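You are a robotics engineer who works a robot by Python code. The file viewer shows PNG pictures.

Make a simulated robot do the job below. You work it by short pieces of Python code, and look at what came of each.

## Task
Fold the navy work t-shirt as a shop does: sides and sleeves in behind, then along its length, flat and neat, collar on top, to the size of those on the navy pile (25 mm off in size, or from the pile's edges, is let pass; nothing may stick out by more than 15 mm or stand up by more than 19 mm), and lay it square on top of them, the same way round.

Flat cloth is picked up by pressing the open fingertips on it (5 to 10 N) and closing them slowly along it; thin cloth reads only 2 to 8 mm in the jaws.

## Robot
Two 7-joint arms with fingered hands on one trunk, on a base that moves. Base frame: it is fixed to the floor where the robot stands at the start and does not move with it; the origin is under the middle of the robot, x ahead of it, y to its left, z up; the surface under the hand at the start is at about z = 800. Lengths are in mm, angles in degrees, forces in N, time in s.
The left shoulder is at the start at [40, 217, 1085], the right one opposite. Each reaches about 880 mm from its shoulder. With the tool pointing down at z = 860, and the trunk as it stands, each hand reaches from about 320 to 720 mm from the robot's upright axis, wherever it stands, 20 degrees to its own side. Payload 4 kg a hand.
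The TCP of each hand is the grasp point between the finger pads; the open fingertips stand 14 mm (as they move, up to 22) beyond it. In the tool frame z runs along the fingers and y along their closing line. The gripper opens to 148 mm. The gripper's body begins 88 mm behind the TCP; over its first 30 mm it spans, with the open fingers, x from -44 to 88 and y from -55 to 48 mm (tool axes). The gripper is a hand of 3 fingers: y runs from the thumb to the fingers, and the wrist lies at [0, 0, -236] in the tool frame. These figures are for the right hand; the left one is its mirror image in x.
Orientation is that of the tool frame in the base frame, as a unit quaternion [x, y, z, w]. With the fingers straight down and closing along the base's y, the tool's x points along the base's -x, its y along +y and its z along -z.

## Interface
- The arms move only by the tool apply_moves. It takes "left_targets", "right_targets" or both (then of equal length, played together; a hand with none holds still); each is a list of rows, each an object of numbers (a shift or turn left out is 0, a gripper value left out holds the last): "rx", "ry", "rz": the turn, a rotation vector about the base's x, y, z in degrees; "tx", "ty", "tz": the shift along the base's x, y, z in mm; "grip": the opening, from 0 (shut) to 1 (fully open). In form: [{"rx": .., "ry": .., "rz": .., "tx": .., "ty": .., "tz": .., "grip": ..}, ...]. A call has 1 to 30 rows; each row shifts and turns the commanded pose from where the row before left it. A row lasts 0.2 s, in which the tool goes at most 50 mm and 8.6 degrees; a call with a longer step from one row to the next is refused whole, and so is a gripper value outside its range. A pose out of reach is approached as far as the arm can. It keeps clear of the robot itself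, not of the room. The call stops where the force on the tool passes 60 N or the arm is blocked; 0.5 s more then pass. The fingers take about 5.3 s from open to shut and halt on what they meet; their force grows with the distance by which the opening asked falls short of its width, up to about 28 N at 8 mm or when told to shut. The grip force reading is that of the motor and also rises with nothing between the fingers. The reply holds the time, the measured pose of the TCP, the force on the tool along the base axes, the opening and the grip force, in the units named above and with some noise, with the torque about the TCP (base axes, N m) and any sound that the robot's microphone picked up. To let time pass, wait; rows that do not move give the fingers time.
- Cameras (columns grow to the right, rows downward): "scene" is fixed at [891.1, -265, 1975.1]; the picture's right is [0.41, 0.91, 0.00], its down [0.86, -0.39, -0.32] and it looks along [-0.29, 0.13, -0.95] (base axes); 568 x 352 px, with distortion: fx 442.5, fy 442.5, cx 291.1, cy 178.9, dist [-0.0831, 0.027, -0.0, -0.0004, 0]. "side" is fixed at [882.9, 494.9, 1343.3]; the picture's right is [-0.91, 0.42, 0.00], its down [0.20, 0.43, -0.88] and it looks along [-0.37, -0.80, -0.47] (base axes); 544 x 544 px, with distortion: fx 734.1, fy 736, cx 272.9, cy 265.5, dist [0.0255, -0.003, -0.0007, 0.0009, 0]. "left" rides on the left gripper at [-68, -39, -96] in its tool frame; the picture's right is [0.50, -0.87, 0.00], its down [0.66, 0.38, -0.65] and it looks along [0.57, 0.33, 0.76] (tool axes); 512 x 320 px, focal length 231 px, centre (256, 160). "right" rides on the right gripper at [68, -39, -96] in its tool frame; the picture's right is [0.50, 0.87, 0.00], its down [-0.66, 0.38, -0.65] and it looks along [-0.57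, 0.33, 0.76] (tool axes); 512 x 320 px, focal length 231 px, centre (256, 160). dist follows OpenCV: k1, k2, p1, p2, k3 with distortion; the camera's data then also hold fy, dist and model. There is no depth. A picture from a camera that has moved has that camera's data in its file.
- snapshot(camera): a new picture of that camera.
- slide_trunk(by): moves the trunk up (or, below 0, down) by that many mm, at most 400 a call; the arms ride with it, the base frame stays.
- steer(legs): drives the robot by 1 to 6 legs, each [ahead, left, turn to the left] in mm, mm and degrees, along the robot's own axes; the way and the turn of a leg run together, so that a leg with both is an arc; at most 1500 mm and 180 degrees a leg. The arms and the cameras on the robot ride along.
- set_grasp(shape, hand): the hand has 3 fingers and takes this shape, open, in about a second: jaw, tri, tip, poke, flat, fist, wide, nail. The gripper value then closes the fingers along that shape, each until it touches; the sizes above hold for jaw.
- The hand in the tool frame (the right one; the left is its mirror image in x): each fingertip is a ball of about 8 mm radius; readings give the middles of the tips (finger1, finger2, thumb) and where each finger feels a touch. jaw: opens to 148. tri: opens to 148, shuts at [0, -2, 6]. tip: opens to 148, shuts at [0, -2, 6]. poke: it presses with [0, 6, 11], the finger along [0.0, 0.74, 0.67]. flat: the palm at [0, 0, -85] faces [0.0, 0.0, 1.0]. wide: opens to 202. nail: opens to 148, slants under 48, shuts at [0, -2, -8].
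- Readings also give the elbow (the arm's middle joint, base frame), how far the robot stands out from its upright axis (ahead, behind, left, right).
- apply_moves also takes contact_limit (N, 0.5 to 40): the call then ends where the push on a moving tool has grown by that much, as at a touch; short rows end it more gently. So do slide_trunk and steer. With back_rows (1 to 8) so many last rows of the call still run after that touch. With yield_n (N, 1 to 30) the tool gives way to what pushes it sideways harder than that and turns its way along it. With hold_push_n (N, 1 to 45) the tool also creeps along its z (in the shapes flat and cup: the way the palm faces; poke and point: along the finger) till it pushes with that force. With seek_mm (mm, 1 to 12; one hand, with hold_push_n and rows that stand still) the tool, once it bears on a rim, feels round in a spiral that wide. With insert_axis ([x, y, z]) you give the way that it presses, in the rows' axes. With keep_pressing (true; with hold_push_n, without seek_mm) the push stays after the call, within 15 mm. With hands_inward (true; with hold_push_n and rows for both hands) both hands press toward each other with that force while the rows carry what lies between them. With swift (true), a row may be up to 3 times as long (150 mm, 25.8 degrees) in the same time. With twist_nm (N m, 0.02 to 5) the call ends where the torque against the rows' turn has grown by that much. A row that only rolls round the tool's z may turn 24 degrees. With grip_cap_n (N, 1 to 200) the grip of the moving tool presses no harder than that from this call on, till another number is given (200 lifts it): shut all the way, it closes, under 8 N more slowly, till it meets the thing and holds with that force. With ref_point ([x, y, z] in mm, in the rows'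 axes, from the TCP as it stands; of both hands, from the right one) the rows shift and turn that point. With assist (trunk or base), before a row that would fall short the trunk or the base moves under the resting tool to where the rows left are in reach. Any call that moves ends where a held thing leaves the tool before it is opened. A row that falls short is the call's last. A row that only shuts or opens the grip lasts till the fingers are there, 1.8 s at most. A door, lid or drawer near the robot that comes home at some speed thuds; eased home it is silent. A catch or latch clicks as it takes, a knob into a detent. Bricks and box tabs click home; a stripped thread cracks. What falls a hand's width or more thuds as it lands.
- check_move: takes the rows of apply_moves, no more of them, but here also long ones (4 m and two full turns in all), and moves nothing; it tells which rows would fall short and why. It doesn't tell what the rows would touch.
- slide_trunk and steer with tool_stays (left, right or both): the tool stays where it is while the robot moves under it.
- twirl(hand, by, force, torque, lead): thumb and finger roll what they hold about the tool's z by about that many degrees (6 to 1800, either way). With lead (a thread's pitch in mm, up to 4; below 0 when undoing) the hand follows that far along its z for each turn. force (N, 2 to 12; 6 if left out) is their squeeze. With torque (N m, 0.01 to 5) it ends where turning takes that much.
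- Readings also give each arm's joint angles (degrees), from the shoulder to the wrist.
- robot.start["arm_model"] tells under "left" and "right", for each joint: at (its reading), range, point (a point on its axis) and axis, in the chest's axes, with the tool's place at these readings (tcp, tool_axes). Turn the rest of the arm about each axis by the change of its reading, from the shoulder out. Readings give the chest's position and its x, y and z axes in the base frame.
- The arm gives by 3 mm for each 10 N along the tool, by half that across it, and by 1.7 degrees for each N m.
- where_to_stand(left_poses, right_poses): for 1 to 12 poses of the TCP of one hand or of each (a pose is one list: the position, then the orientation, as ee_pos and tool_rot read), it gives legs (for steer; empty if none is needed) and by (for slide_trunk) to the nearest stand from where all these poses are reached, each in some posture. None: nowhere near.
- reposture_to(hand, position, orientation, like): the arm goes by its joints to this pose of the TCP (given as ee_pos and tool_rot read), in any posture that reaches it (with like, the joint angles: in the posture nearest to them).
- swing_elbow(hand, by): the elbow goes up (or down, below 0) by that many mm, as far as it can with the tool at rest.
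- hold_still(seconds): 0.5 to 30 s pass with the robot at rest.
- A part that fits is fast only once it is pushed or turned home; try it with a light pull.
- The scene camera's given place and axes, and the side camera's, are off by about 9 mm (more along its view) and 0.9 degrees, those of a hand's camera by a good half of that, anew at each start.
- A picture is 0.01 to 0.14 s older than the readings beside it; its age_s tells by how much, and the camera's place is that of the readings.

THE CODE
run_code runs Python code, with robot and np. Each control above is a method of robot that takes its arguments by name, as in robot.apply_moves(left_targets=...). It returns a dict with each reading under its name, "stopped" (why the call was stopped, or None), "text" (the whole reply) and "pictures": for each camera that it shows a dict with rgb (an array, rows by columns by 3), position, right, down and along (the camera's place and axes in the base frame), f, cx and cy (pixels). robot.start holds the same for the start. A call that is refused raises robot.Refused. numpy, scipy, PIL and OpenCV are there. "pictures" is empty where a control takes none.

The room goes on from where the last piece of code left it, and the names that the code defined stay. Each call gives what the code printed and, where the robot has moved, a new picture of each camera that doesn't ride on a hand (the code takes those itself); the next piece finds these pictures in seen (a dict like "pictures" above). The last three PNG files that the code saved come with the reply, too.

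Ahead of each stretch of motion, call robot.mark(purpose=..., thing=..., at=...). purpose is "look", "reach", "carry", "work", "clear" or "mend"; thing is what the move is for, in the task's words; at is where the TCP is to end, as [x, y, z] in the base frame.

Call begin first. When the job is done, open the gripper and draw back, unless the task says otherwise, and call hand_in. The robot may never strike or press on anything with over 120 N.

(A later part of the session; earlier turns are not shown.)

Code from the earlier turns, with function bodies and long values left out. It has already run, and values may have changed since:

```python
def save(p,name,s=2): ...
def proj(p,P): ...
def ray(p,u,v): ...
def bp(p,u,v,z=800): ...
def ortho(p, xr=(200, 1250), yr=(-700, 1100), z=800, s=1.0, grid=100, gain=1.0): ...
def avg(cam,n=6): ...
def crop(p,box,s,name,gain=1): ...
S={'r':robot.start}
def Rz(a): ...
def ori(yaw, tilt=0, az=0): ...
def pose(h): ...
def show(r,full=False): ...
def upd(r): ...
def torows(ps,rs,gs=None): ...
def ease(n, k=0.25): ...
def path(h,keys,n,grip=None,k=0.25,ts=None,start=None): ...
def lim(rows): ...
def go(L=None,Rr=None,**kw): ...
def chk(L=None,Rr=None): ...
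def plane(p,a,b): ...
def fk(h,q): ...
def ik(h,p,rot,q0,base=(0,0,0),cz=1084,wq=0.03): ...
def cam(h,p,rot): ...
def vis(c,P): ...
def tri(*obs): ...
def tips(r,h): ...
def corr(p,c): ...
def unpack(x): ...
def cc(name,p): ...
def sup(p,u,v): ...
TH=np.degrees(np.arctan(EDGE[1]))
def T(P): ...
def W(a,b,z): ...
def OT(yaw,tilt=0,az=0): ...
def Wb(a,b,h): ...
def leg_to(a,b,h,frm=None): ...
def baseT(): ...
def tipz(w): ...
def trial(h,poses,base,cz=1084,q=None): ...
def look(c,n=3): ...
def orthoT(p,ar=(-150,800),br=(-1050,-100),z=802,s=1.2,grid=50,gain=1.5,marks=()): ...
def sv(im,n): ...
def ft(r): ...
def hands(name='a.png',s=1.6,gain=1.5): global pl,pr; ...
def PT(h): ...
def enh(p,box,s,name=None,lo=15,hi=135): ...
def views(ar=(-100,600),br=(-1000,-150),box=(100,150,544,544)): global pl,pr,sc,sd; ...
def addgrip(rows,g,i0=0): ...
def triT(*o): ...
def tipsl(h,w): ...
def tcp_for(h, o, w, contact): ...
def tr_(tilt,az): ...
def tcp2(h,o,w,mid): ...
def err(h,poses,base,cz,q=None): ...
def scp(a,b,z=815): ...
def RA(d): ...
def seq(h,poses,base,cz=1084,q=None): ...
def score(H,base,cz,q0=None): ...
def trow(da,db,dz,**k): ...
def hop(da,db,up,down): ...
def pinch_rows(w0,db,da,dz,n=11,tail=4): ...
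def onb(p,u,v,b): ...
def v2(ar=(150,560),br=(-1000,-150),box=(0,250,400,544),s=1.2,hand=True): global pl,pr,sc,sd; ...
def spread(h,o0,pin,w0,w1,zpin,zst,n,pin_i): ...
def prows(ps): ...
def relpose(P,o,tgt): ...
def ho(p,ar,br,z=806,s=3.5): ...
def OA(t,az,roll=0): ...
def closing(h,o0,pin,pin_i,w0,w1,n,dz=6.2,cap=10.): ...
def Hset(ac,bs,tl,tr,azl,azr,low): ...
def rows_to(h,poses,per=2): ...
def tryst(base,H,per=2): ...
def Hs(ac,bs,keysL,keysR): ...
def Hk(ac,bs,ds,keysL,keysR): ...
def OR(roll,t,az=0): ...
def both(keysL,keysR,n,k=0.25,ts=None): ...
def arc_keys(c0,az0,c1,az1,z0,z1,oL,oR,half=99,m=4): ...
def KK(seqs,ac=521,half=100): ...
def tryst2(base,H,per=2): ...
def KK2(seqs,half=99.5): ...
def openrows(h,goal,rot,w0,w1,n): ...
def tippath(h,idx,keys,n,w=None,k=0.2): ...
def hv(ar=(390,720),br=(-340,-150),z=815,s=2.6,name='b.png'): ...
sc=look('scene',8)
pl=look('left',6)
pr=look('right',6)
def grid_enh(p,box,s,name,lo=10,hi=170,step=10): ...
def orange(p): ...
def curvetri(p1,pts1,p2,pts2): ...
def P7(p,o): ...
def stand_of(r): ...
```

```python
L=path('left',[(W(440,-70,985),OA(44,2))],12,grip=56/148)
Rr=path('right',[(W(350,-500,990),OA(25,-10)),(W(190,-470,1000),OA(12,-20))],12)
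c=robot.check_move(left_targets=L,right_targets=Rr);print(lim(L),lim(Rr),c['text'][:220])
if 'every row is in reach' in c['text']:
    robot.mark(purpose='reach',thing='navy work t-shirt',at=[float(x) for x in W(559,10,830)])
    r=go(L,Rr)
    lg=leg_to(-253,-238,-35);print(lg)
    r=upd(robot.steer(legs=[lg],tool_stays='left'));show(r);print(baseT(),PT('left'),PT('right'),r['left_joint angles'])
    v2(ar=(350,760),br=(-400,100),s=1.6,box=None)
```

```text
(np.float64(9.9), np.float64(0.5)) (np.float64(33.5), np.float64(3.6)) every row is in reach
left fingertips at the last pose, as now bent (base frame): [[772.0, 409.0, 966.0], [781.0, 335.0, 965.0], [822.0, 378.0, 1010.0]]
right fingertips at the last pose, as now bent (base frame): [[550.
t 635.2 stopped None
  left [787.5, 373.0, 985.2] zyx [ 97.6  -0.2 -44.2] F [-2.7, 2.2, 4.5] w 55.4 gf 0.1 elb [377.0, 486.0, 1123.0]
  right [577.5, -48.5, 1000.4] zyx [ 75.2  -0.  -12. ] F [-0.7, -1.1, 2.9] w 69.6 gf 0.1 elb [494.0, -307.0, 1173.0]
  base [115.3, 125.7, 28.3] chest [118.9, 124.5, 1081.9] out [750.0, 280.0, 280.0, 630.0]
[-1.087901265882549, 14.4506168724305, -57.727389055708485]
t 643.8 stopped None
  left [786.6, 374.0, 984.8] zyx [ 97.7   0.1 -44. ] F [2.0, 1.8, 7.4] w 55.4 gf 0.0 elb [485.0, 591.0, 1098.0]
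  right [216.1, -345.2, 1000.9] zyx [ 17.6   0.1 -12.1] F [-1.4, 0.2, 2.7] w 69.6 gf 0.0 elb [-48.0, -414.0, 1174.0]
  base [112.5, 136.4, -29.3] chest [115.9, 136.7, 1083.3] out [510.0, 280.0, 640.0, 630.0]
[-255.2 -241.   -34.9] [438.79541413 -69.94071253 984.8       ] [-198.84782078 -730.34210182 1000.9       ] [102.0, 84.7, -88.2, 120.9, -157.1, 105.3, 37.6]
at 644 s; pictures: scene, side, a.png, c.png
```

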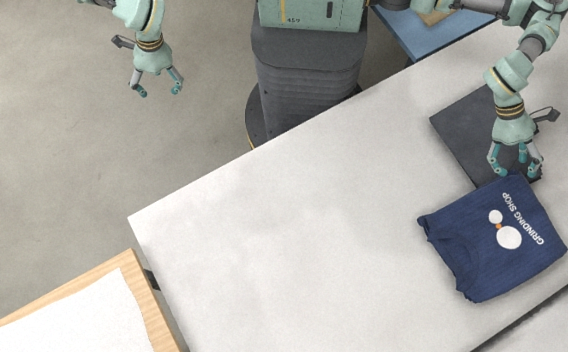

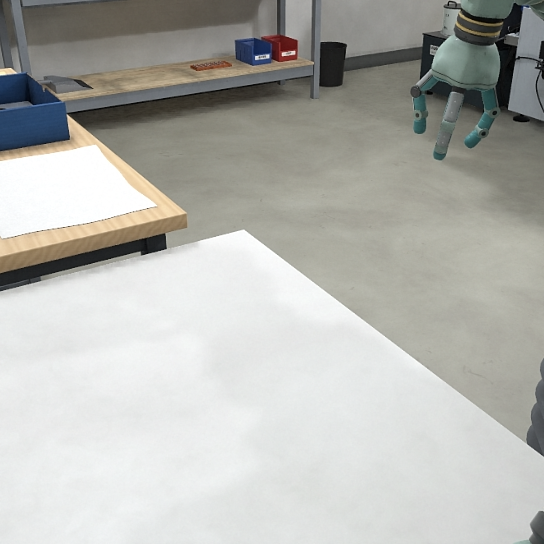

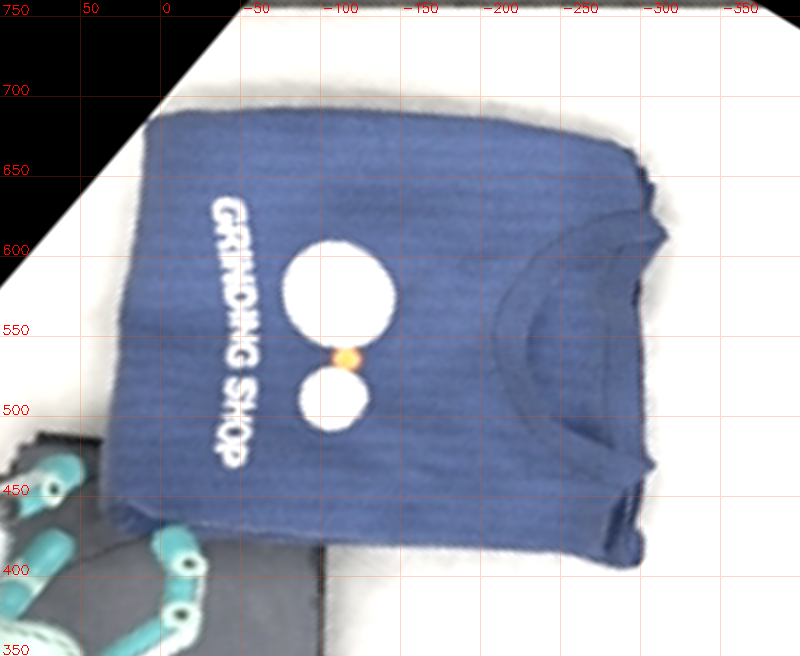

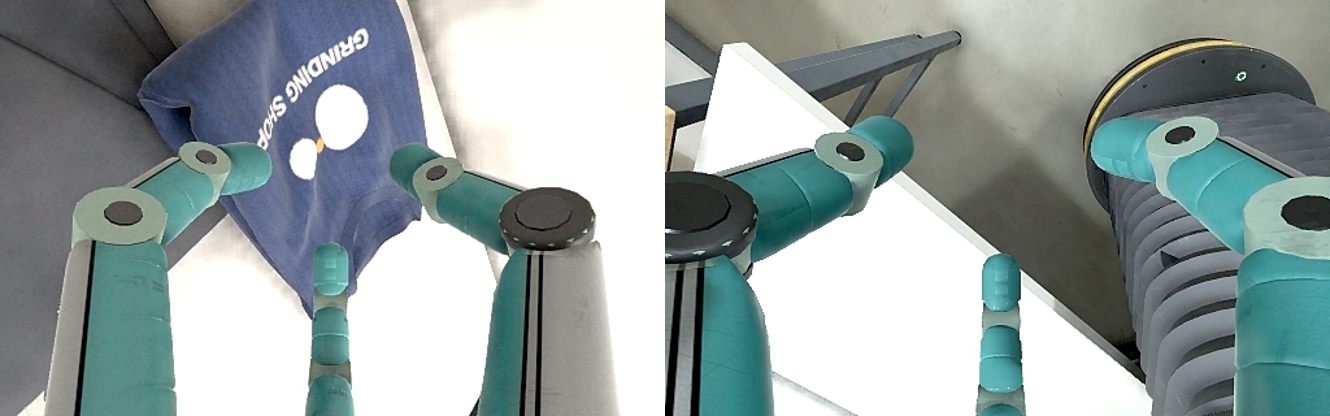

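```python
pl_a=look('left',4)
L=path('left',[(W(556,22,900),OA(28,10))],12)
c=robot.check_move(left_targets=L);print(lim(L),c['text'][:220])
if 'every row is in reach' in c['text']:
    robot.mark(purpose='reach',thing='navy work t-shirt',at=[float(x) for x in W(559,10,830)])
    r=go(L,None);print(r['left_joint angles'])
    pl=look('left',4);sc=look('scene',4)
    grid_enh(pl_a,(90,0,350,200),4,'a.png',hi=190)
    grid_enh(pl,(0,0,512,320),2,'b.png',hi=190,step=20)
    sv(ho(pl,(400,720),(-140,120),z=812,s=2.6),'c.png');print(T(np.array(pl['position'])))
```

```text
(np.float64(17.3), np.float64(1.8)) every row is in reach
left fingertips at the last pose, as now bent (base frame): [[873.0, 502.0, 886.0], [890.0, 442.0, 886.0], [927.0, 484.0, 911.0]]
t 647.4 stopped None
  left [894.2, 475.1, 899.8] zyx [ 1.055e+02  1.000e-01 -2.800e+01] F [3.8, 0.8, 6.7] w 55.4 gf 0.1 elb [526.0, 552.0, 1090.0]
  right [216.4, -345.0, 1001.0] zyx [ 17.6   0.1 -12.1] F [-2.1, 0.3, 2.9] w 69.6 gf 0.0 elb [-48.0, -414.0, 1173.0]
  base [112.5, 136.4, -29.3] chest [116.4, 136.7, 1083.3] out [560.0, 280.0, 740.0, 630.0]
[92.4, 76.1, -88.1, 75.2, -136.1, 88.1, 20.3]
[ 535.50196404   88.22073157 1001.3532078 ]
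at 647 s; pictures: scene, side, a.png, b.png, c.png
```

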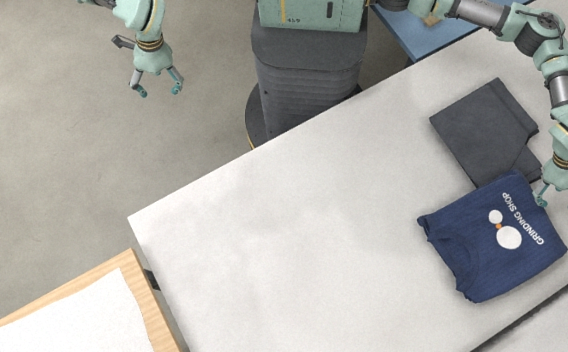

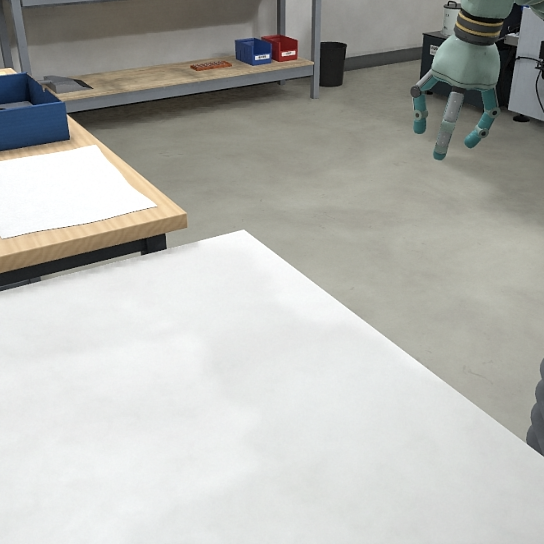

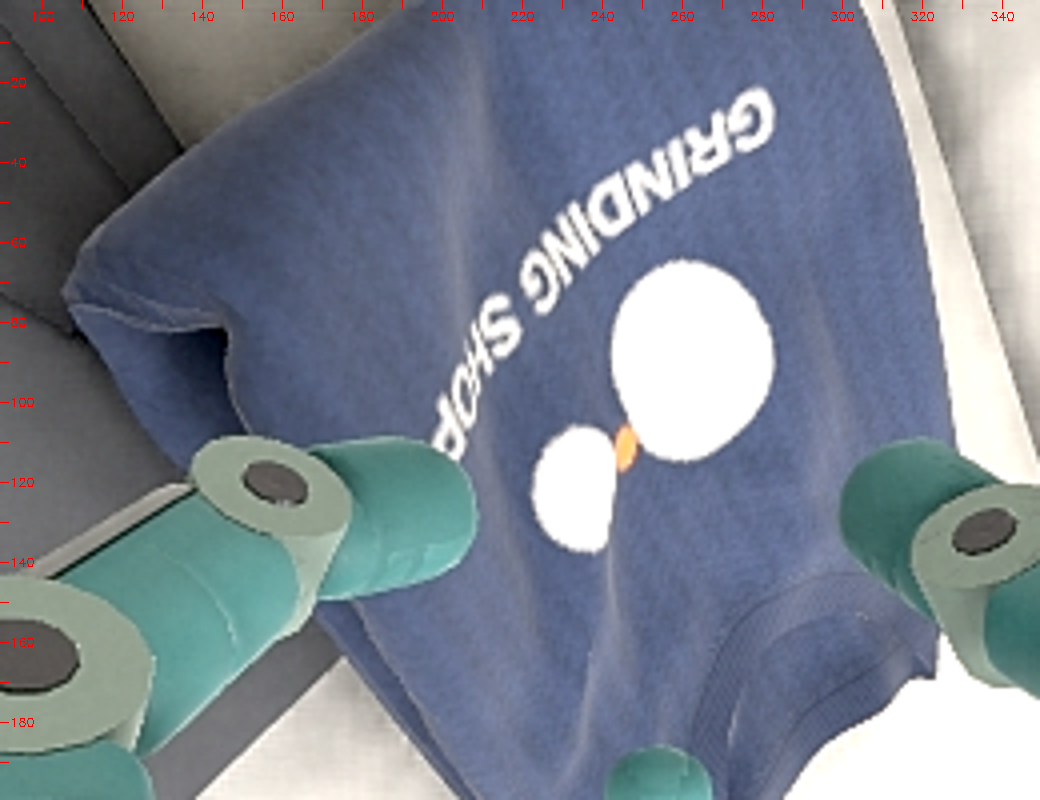

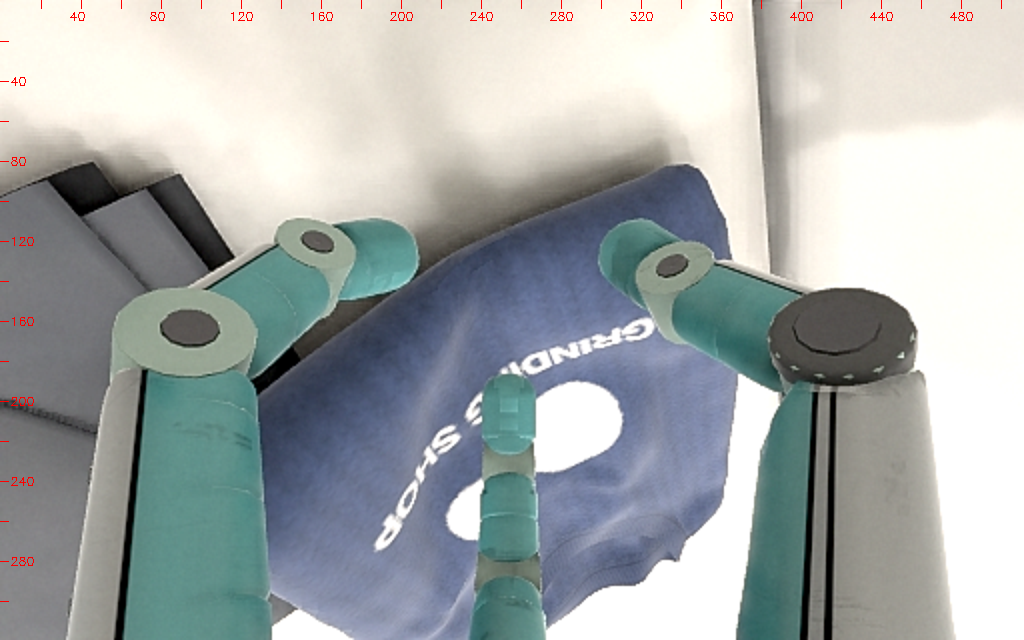

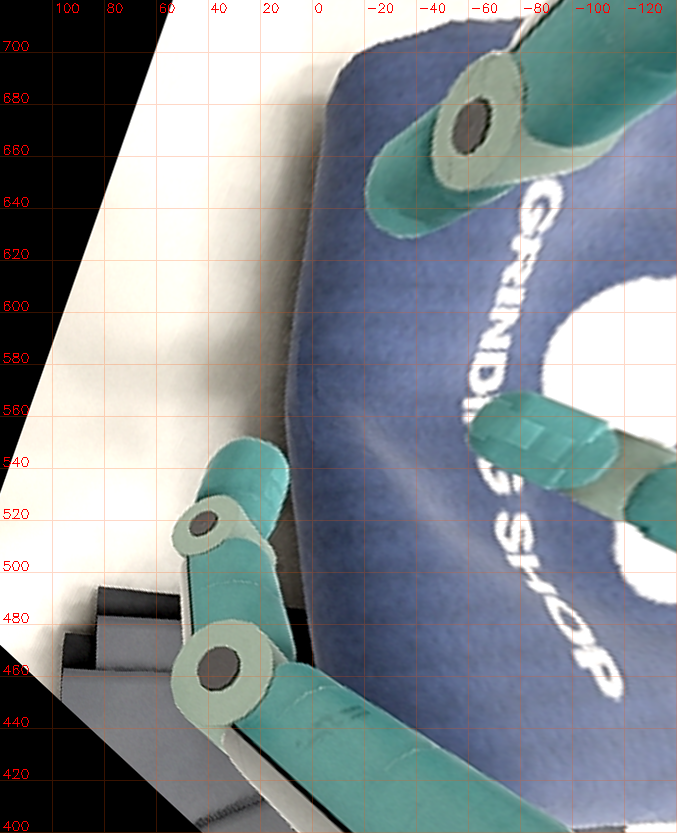

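```python
from scipy import ndimage as ni
def stereo(p1,p2,ar,br,zs,s=1.5,win=21):
    best=None
    cost=[]
    for z in zs:
        A=np.array(orthoT(p1,ar,br,z=z,s=s,grid=10000,gain=1)).astype(float).mean(2);B=np.array(orthoT(p2,ar,br,z=z,s=s,grid=10000,gain=1)).astype(float).mean(2)
        A=ni.gaussian_filter(A,2);B=ni.gaussian_filter(B,2)
        f=lambda x:ni.uniform_filter(x,win)
        ma,mb=f(A),f(B);va=f(A*A)-ma*ma;vb=f(B*B)-mb*mb
        cost.append((f(A*B)-ma*mb)/np.sqrt((va+4)*(vb+4)))
    cost=np.array(cost);return np.array(zs)[cost.argmax(0)],cost.max(0)
print('G',triT((pl_a,275,28),(pl,326,164)), 'P',triT((pl_a,200,112),(pl,190,271)))
grid_enh(sc,(470,160,568,270),9,'a.png',hi=200)
Z,C=stereo(pl_a,sc,(440,660),(-170,-10),np.arange(805,865,1.0),s=1.5,win=31)
for a in range(640,450,-20):
    print(a,' '.join(('%4d'%Z[int((660-a)*1.5),int((-10-b)*1.5)] if C[int((660-a)*1.5),int((-10-b)*1.5)]>0.85 else '   .') for b in range(-30,-165,-15)))
```

```text
G (array([626. , -58.9, 842.3]), [4.7, 4.7]) P (array([473.4, -69.5, 853.4]), [0.1, 0.1])
640    .    .  842  841    .    .    .    .    .
620    .    .    .    .    .    .    .    .    .
600    .    .    .  828  818  826  827  826  824
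580    .  826    .  819  818    .    .    .  817
560    .  823  821    .  817  817    .  813  814
540    .    .    .  824  819  820  820  817    .
520    .    .  830  828  828  828  822  822    .
500    .    .    .    .    .  829  830  827    .
480    .    .    .    .    .    .    .    .    .
460    .    .    .    .    .    .    .    .    .
at 647 s; pictures: a.png
```

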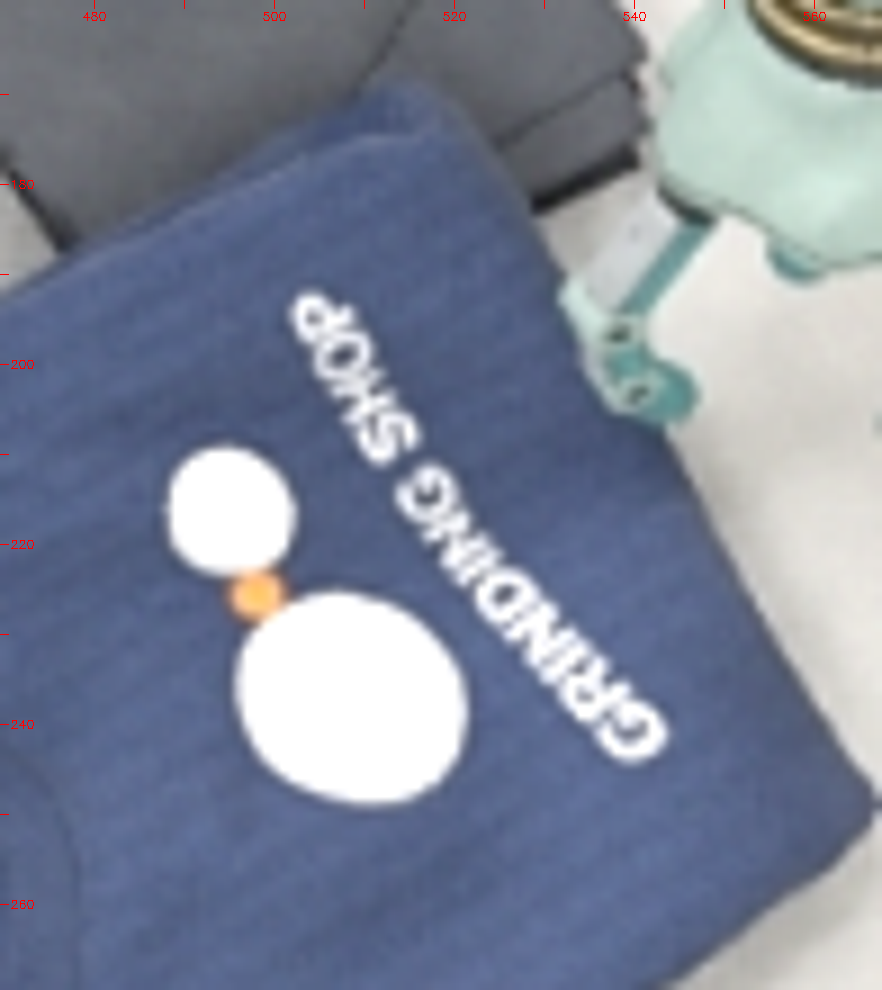

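```python
print('G',triT((pl_a,276,29),(sc,540,241)),'P',triT((pl_a,200,112),(sc,505,195)),triT((pl,190,271),(sc,505,195)))
print('dot',triT((pl_a,245.7,111.5),(sc,498,225.5)))
print('far spine corner',triT((pl,343,82),(sc,567,249)))
print('near loop top',triT((pl_a,146,81),(sc,511,174.5)),'near tip',triT((pl_a,106,73),(sc,515,169)))
print('trouser corners',triT((pl,89,87),(sc,540,178)),triT((pl,74,93),(sc,540.5,173.5)),triT((pl,24,90),(sc,540,164)))
Z,C=stereo(pl,sc,(440,680),(-170,-10),np.arange(805,865,1.0),s=1.5,win=25)
for a in range(650,450,-15):
    print(a,' '.join(('%4d'%Z[int((680-a)*1.5),int((-10-b)*1.5)] if C[int((680-a)*1.5),int((-10-b)*1.5)]>0.85 else '   .') for b in range(-30,-165,-15)))
q=dict(pl);enh(q,(200,60,400,300),4.2,'a.png',lo=30,hi=130)
q=dict(sc);q['rgb']=(np.clip((sc['rgb']-35.)/75,0,1)*255).astype(np.uint8);sv(orthoT(q,(390,720),(-340,60),s=2.4,gain=1,z=820),'b.png')
```

```text
G (array([623.9, -59.8, 838.1]), [0.8, 0.8]) P (array([475. , -70.3, 850.4]), [0.6, 0.6]) (array([474.3, -70.7, 852.3]), [1.4, 1.4])
dot (array([ 534.9, -121.1,  818.2]), [1.9, 1.9])
far spine corner (array([680. ,  -3.1, 825.7]), [0.4, 0.4])
near loop top (array([444.3, -20.2, 857.6]), [6.4, 6.4]) near tip (array([431.5,   2.7, 848.2]), [0.2, 0.2])
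trouser corners (array([488.8,  82.3, 794.8]), [1.5, 1.5]) (array([480.2,  83.8, 806.5]), [2.8, 2.8]) (array([458.4,  97.8, 809.6]), [4.4, 4.4])
650    .    .    .    .    .    .    .    .    .
635    .    .  842    .    .    .    .    .    .
620    .    .    .    .    .    .    .    .    .
605    .    .    .    .  822  822  827  826    .
590    .    .    .    .  820    .    .    .    .
575    .    .    .    .  818    .    .    .  816
560    .  822    .    .    .  829    .  815  815
545    .    .    .    .    .  833    .    .    .
530    .    .    .    .    .    .    .    .    .
515    .    .    .  828    .    .    .    .    .
500    .    .    .    .    .  829  829    .    .
485    .    .    .    .    .    .  829    .    .
470    .    .  854    .    .    .    .    .    .
455    .    .    .    .    .    .    .    .    .
at 647 s; pictures: a.png, b.png
```

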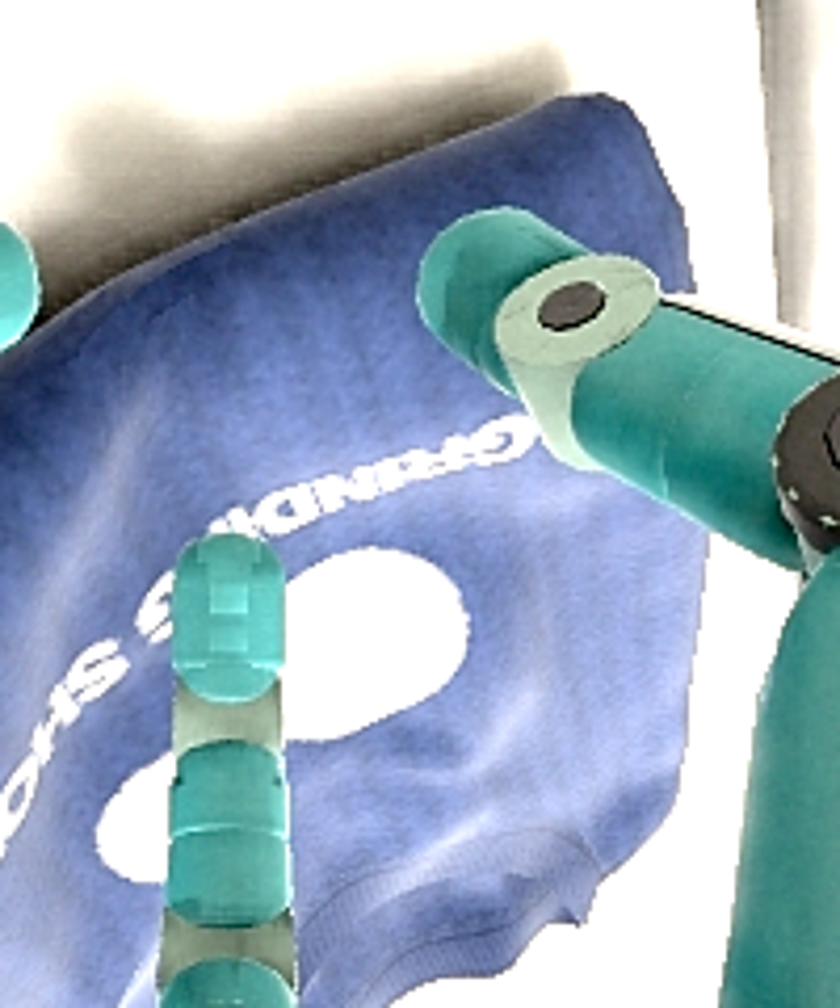

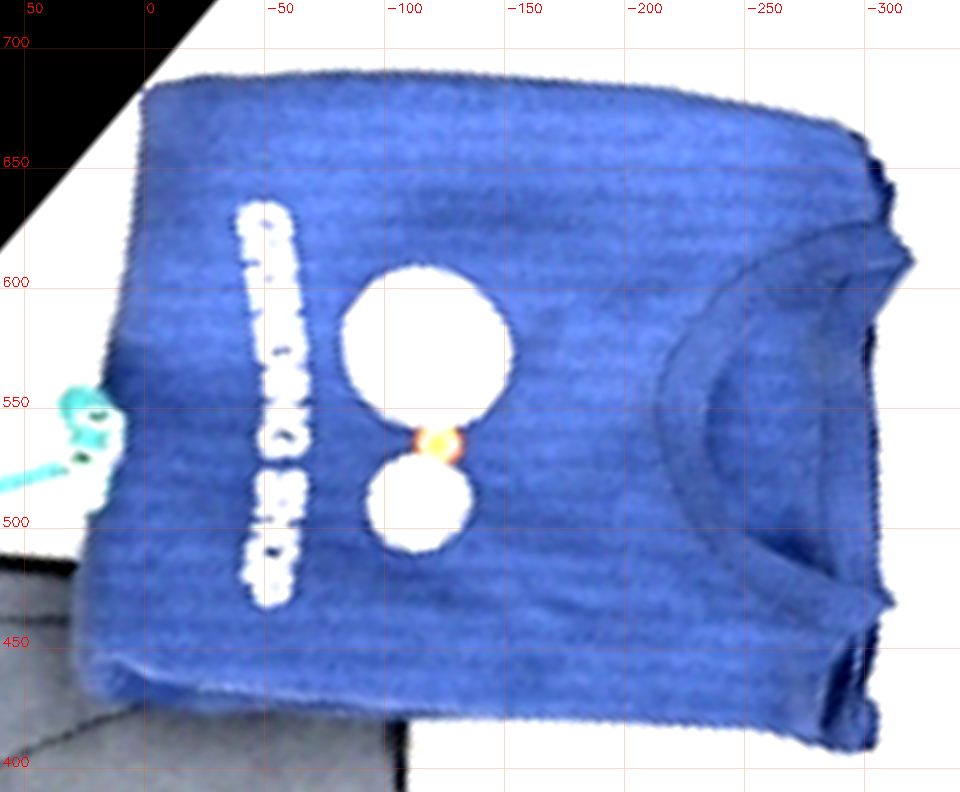

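```python
o=OA(34,4)
g=tcp2('left',o,55.4,W(632,-52,848))
L=path('left',[(g,o)],9)
c=robot.check_move(left_targets=L+[trow(0,0,-42)]);print(lim(L),c['text'][:220])
if 'every row is in reach' in c['text']:
    robot.mark(purpose='work',thing='navy work t-shirt',at=[float(x) for x in g-np.array([0,0,38])])
    r=go(L,None)
    r=go([trow(0,0,-8)]*3+[trow(0,0,-3)]*7,None,contact_limit=6)
    print([T(p).round(1) for p in tips(S['r'],'left')])
    pl=look('left',4);sc=look('scene',4);pl_press=pl
    grid_enh(pl,(0,0,512,320),2,'b.png',hi=170,step=20)
    q=dict(sc);q['rgb']=(np.clip((sc['rgb']-35.)/75,0,1)*255).astype(np.uint8);sv(orthoT(q,(390,720),(-340,60),s=2.2,gain=1,z=820),'a.png')
```

```text
(np.float64(15.8), np.float64(1.1)) every row is in reach
left fingertips at the last pose, as now bent (base frame): [[972.0, 441.0, 813.0], [982.0, 380.0, 813.0], [1021.0, 418.0, 844.0]]
t 649.7 stopped None
  left [988.1, 412.9, 870.7] zyx [ 99.8   0.  -33.8] F [3.0, 1.0, 7.0] w 55.4 gf 0.1 elb [586.0, 463.0, 1075.0]
  right [216.4, -345.0, 1001.0] zyx [ 17.6   0.1 -12.1] F [-1.7, 0.7, 2.8] w 69.6 gf 0.0 elb [-48.0, -414.0, 1173.0]
  base [112.5, 136.4, -29.3] chest [116.8, 136.3, 1082.9] out [670.0, 280.0, 730.0, 630.0]
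t 652.9 stopped stopped in row 10 (left hand): the force on the tool changed by as much as was asked; the commanded pose now lies on the row's line, as far along as the tool got
  left [988.4, 412.1, 832.3] zyx [ 99.8   0.1 -33.8] F [0.7, -0.8, 5.0] w 54.8 gf 0.1 elb [587.0, 459.0, 1056.0]
  right [216.1, -345.6, 1000.7] zyx [ 17.6   0.1 -11.9] F [-1.9, -0.1, 2.8] w 69.6 gf 0.1 elb [-48.0, -414.0, 1173.0]
  base [112.5, 136.4, -29.3] chest [116.1, 136.0, 1082.9] out [670.0, 280.0, 730.0, 630.0]
[array([630.2, -21.4, 817.8]), array([634.5, -83.6, 818. ]), array([677. , -48.5, 847.6])]
at 653 s; pictures: scene, side, b.png, a.png
```

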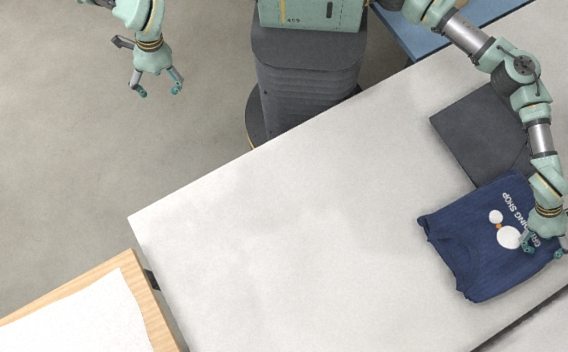

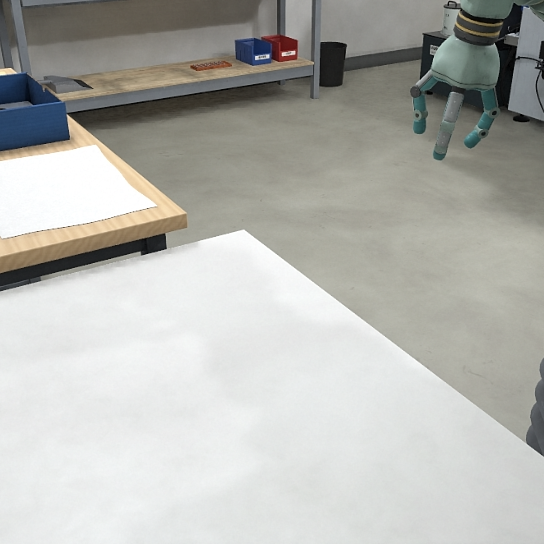

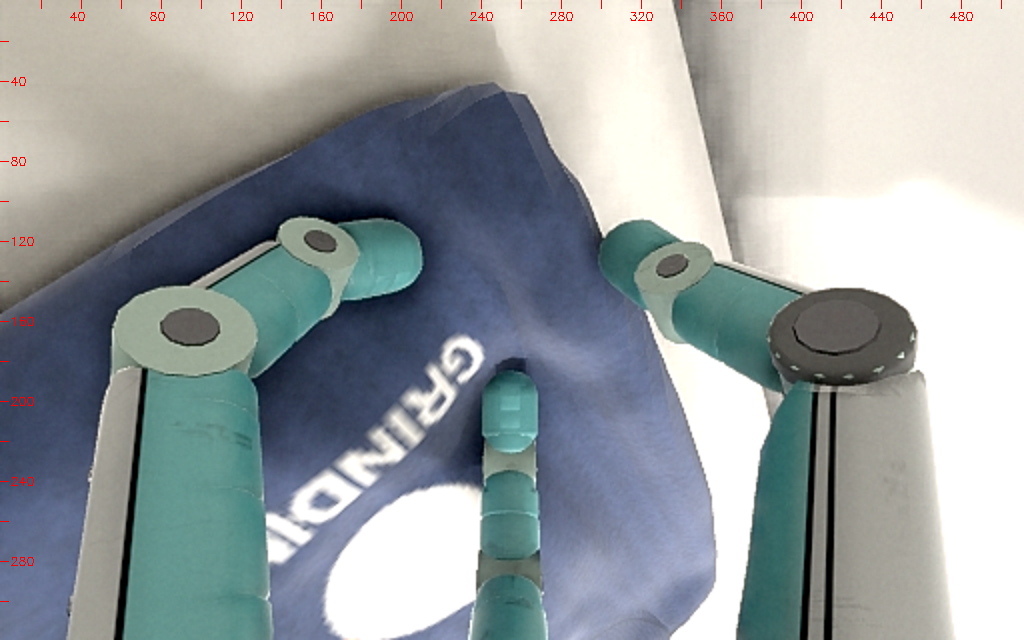

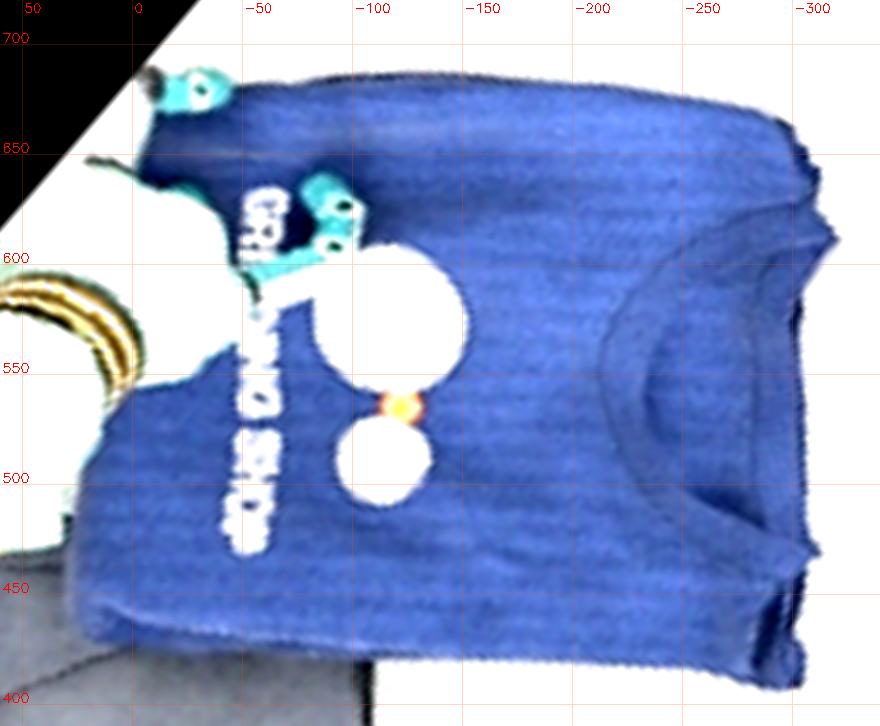

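```python
r=go([trow(0,0,-2),trow(0,0,-2),trow(0,0,0),trow(0,0,0)],None)
print([T(p).round(1) for p in tips(S['r'],'left')],r.get('left_mean force'))
p0,o0=pose('left')
oP=OA(26,8)
L=path('left',[(p0+np.array([0,0,35]),o0),(tcp2('left',oP,55.4,W(559,5,862)),oP)],10)
robot.mark(purpose='reach',thing='navy work t-shirt',at=[float(x) for x in W(559,10,830)])
r=go(L,None)
pl=look('left',4);sc=look('scene',4)
grid_enh(pl,(100,30,420,320),3.2,'b.png',hi=170,step=10)
grid_enh(sc,(470,160,568,270),9,'a.png',hi=200)
Z,C=stereo(pl,sc,(440,680),(-170,-10),np.arange(805,865,1.0),s=1.5,win=25)
for a in range(650,450,-15):
    print(a,' '.join(('%4d'%Z[int((680-a)*1.5),int((-10-b)*1.5)] if C[int((680-a)*1.5),int((-10-b)*1.5)]>0.85 else '   .') for b in range(-30,-165,-15)))
```

```text
t 653.9 stopped None
  left [988.7, 411.9, 831.5] zyx [ 99.8   0.1 -33.8] F [0.2, -0.9, 8.9] w 55.4 gf 0.1 elb [587.0, 458.0, 1055.0]
  right [215.4, -345.9, 1000.7] zyx [ 17.6  -0.  -12. ] F [-1.9, 0.1, 3.2] w 69.6 gf 0.1 elb [-48.0, -414.0, 1173.0]
  base [112.5, 136.4, -29.3] chest [115.2, 135.8, 1083.0] out [670.0, 280.0, 730.0, 630.0]
[array([630.4, -21.7, 817. ]), array([634.7, -83.8, 816.8]), array([677.3, -48.7, 846.8])] [0.43, -0.77, 8.21]
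t 656.5 stopped None
  left [911.8, 464.0, 877.9] zyx [103.3   0.  -26.2] F [0.4, -0.5, -0.3] w 55.4 gf 0.1 elb [543.0, 532.0, 1086.0]
  right [216.6, -345.0, 1001.0] zyx [ 17.6   0.1 -12.1] F [-2.2, -0.1, 3.1] w 69.6 gf 0.1 elb [-48.0, -414.0, 1173.0]
  base [112.5, 136.4, -29.3] chest [116.6, 136.7, 1082.9] out [580.0, 280.0, 740.0, 630.0]
650    .    .    .    .    .    .    .    .    .
635    .    .    .    .    .    .    .    .    .
620    .  831    .  825    .    .    .    .    .
605    .  832    .  825  820  820  827  826    .
590    .    .    .    .  819  819    .    .    .
575    .    .  842    .  818    .    .    .  816
560    .    .    .    .    .  833    .  815  815
545    .    .    .    .    .    .    .    .    .
530    .    .    .  824    .    .    .    .    .
515    .    .    .  827    .  827    .    .    .
500    .    .    .    .    .  829  829  830    .
485    .    .    .    .    .    .  829    .    .
470    .    .  854    .    .    .    .    .    .
455    .    .    .    .    .    .    .    .    .
at 657 s; pictures: scene, side, b.png, a.png
```

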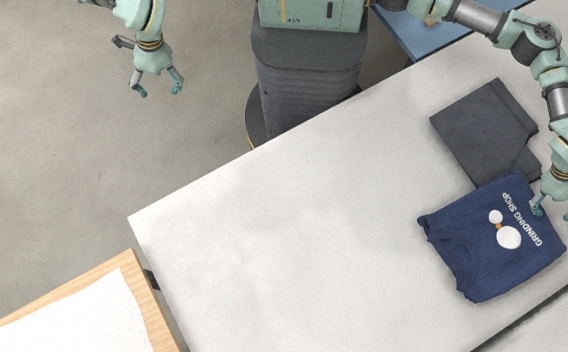

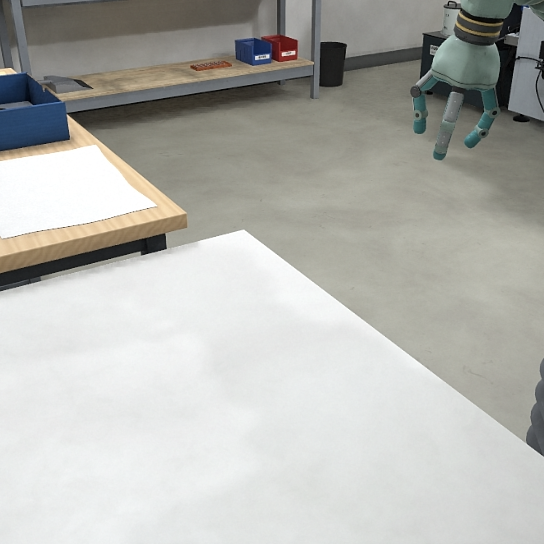

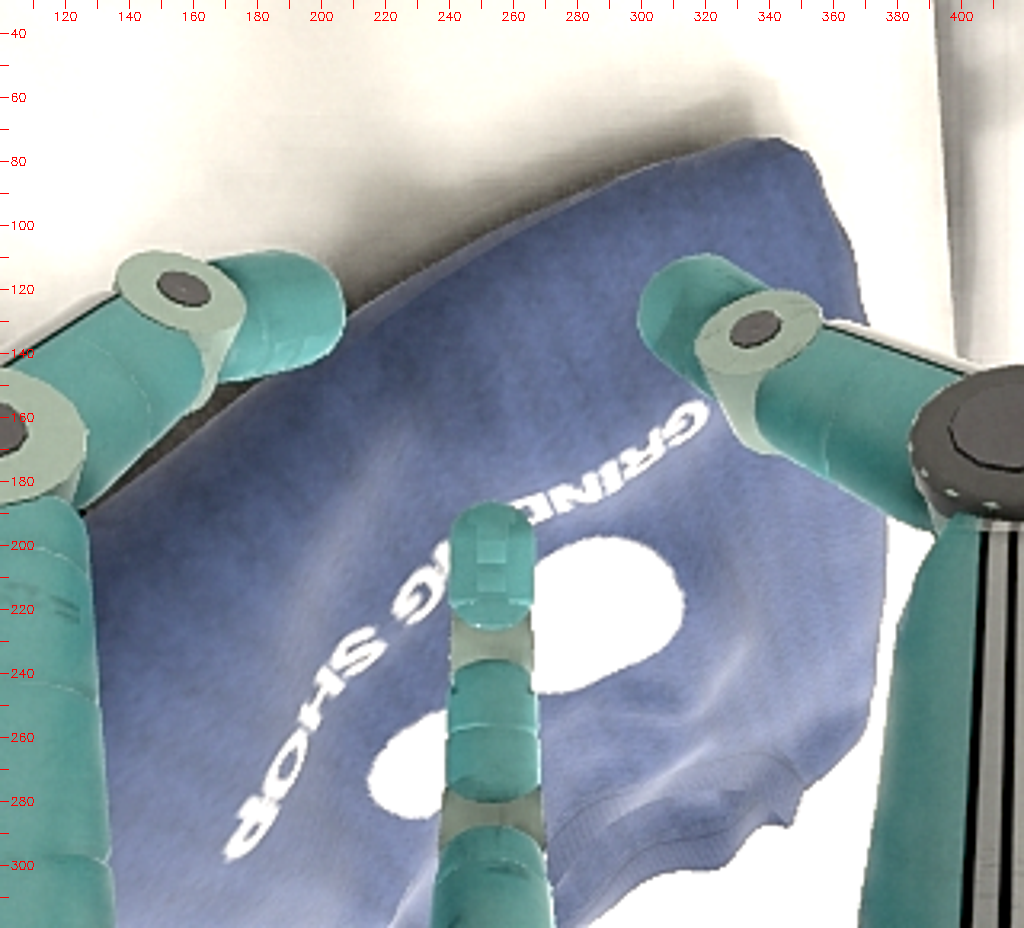

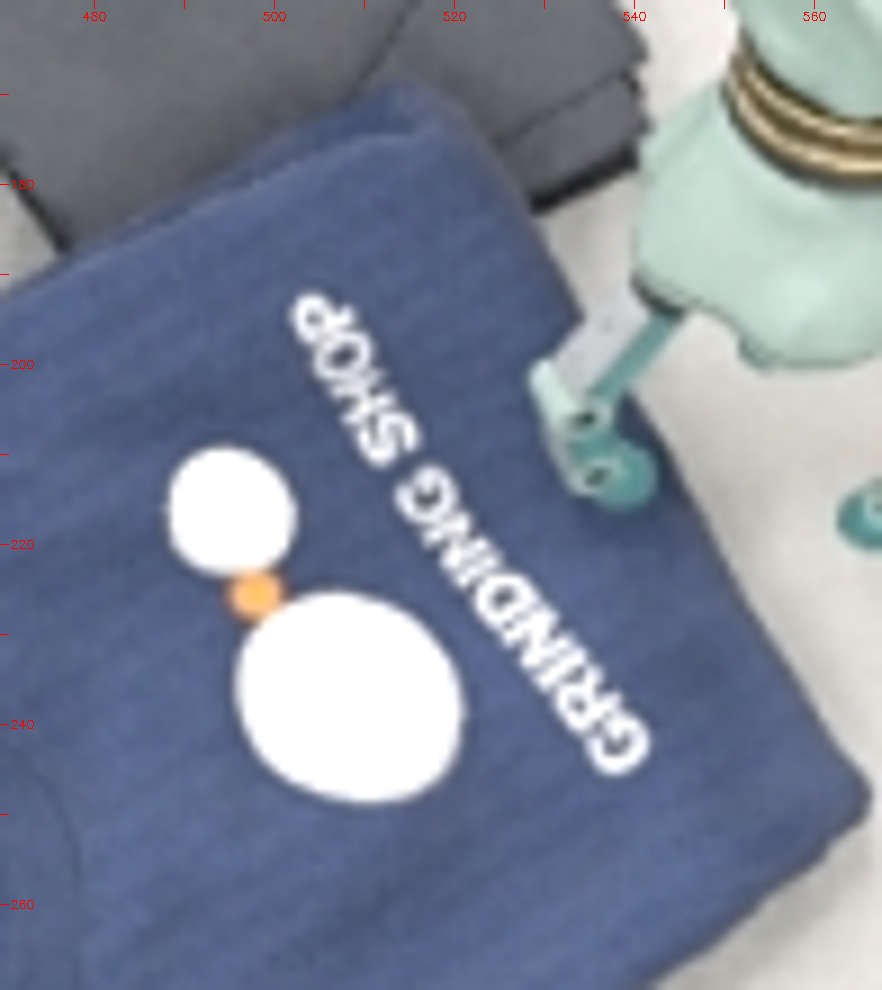

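```python
print('G',triT((pl,313,162),(sc,538,242)))
import types
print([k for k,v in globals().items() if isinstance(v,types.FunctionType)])
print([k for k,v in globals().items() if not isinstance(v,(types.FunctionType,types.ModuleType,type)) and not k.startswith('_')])
pr=look('right',4);sd=look('side',3)
grid_enh(sc,(220,0,470,160),4.2,'a.png',hi=210)
grid_enh(pr,(256,0,512,320),3.2,'b.png',lo=10,hi=220,step=20)
sv(ho(pl,(400,720),(-140,120),z=812,s=2.6),'c.png')
print(T(np.array(pr['position'])))
```

```text
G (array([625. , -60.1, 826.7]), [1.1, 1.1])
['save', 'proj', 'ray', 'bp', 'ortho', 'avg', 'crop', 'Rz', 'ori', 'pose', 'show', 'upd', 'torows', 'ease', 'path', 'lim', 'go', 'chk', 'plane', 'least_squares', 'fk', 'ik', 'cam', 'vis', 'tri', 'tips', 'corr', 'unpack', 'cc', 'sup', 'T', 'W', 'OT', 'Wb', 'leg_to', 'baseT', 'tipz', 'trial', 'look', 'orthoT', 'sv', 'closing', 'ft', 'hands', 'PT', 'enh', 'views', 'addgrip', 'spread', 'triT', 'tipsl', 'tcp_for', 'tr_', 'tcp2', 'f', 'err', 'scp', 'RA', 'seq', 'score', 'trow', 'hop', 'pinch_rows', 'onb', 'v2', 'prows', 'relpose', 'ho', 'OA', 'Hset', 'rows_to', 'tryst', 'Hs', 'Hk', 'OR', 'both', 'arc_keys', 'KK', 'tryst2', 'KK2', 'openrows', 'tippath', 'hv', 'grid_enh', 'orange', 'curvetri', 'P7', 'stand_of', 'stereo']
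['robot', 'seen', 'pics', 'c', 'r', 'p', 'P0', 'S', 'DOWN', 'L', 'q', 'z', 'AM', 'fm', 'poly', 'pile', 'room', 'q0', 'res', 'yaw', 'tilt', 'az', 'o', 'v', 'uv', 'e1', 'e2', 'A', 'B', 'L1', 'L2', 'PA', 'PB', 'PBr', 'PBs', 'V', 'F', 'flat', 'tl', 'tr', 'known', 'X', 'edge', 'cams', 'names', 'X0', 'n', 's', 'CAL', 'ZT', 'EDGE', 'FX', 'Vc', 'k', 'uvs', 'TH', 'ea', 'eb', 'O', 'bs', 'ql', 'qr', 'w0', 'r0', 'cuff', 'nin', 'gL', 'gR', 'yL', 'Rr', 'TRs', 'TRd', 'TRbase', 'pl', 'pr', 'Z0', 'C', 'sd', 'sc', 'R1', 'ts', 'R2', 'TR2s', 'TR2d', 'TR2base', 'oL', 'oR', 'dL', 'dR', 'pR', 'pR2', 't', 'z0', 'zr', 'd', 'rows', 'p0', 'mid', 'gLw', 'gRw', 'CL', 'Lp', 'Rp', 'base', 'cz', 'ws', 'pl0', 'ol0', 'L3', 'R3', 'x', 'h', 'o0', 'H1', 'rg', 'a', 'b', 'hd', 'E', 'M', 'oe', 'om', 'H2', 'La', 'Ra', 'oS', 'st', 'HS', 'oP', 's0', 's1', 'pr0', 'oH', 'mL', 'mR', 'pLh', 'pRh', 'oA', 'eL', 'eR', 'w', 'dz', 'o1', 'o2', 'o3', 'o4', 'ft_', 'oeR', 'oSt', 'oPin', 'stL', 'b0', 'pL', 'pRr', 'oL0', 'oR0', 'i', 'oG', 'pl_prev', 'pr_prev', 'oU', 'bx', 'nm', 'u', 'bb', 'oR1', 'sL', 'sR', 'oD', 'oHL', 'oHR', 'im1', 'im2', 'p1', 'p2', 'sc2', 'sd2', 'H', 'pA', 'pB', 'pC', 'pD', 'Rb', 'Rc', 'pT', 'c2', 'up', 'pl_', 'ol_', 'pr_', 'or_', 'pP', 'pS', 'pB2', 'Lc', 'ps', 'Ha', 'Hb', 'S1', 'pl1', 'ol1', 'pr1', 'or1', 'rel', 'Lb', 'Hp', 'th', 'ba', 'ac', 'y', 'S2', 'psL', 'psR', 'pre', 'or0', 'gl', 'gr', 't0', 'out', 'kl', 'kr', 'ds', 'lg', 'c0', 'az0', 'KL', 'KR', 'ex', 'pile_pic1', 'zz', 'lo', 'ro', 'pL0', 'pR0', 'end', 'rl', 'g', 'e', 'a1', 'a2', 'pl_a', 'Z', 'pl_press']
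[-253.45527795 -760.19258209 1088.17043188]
at 657 s; pictures: a.png, b.png, c.png
```

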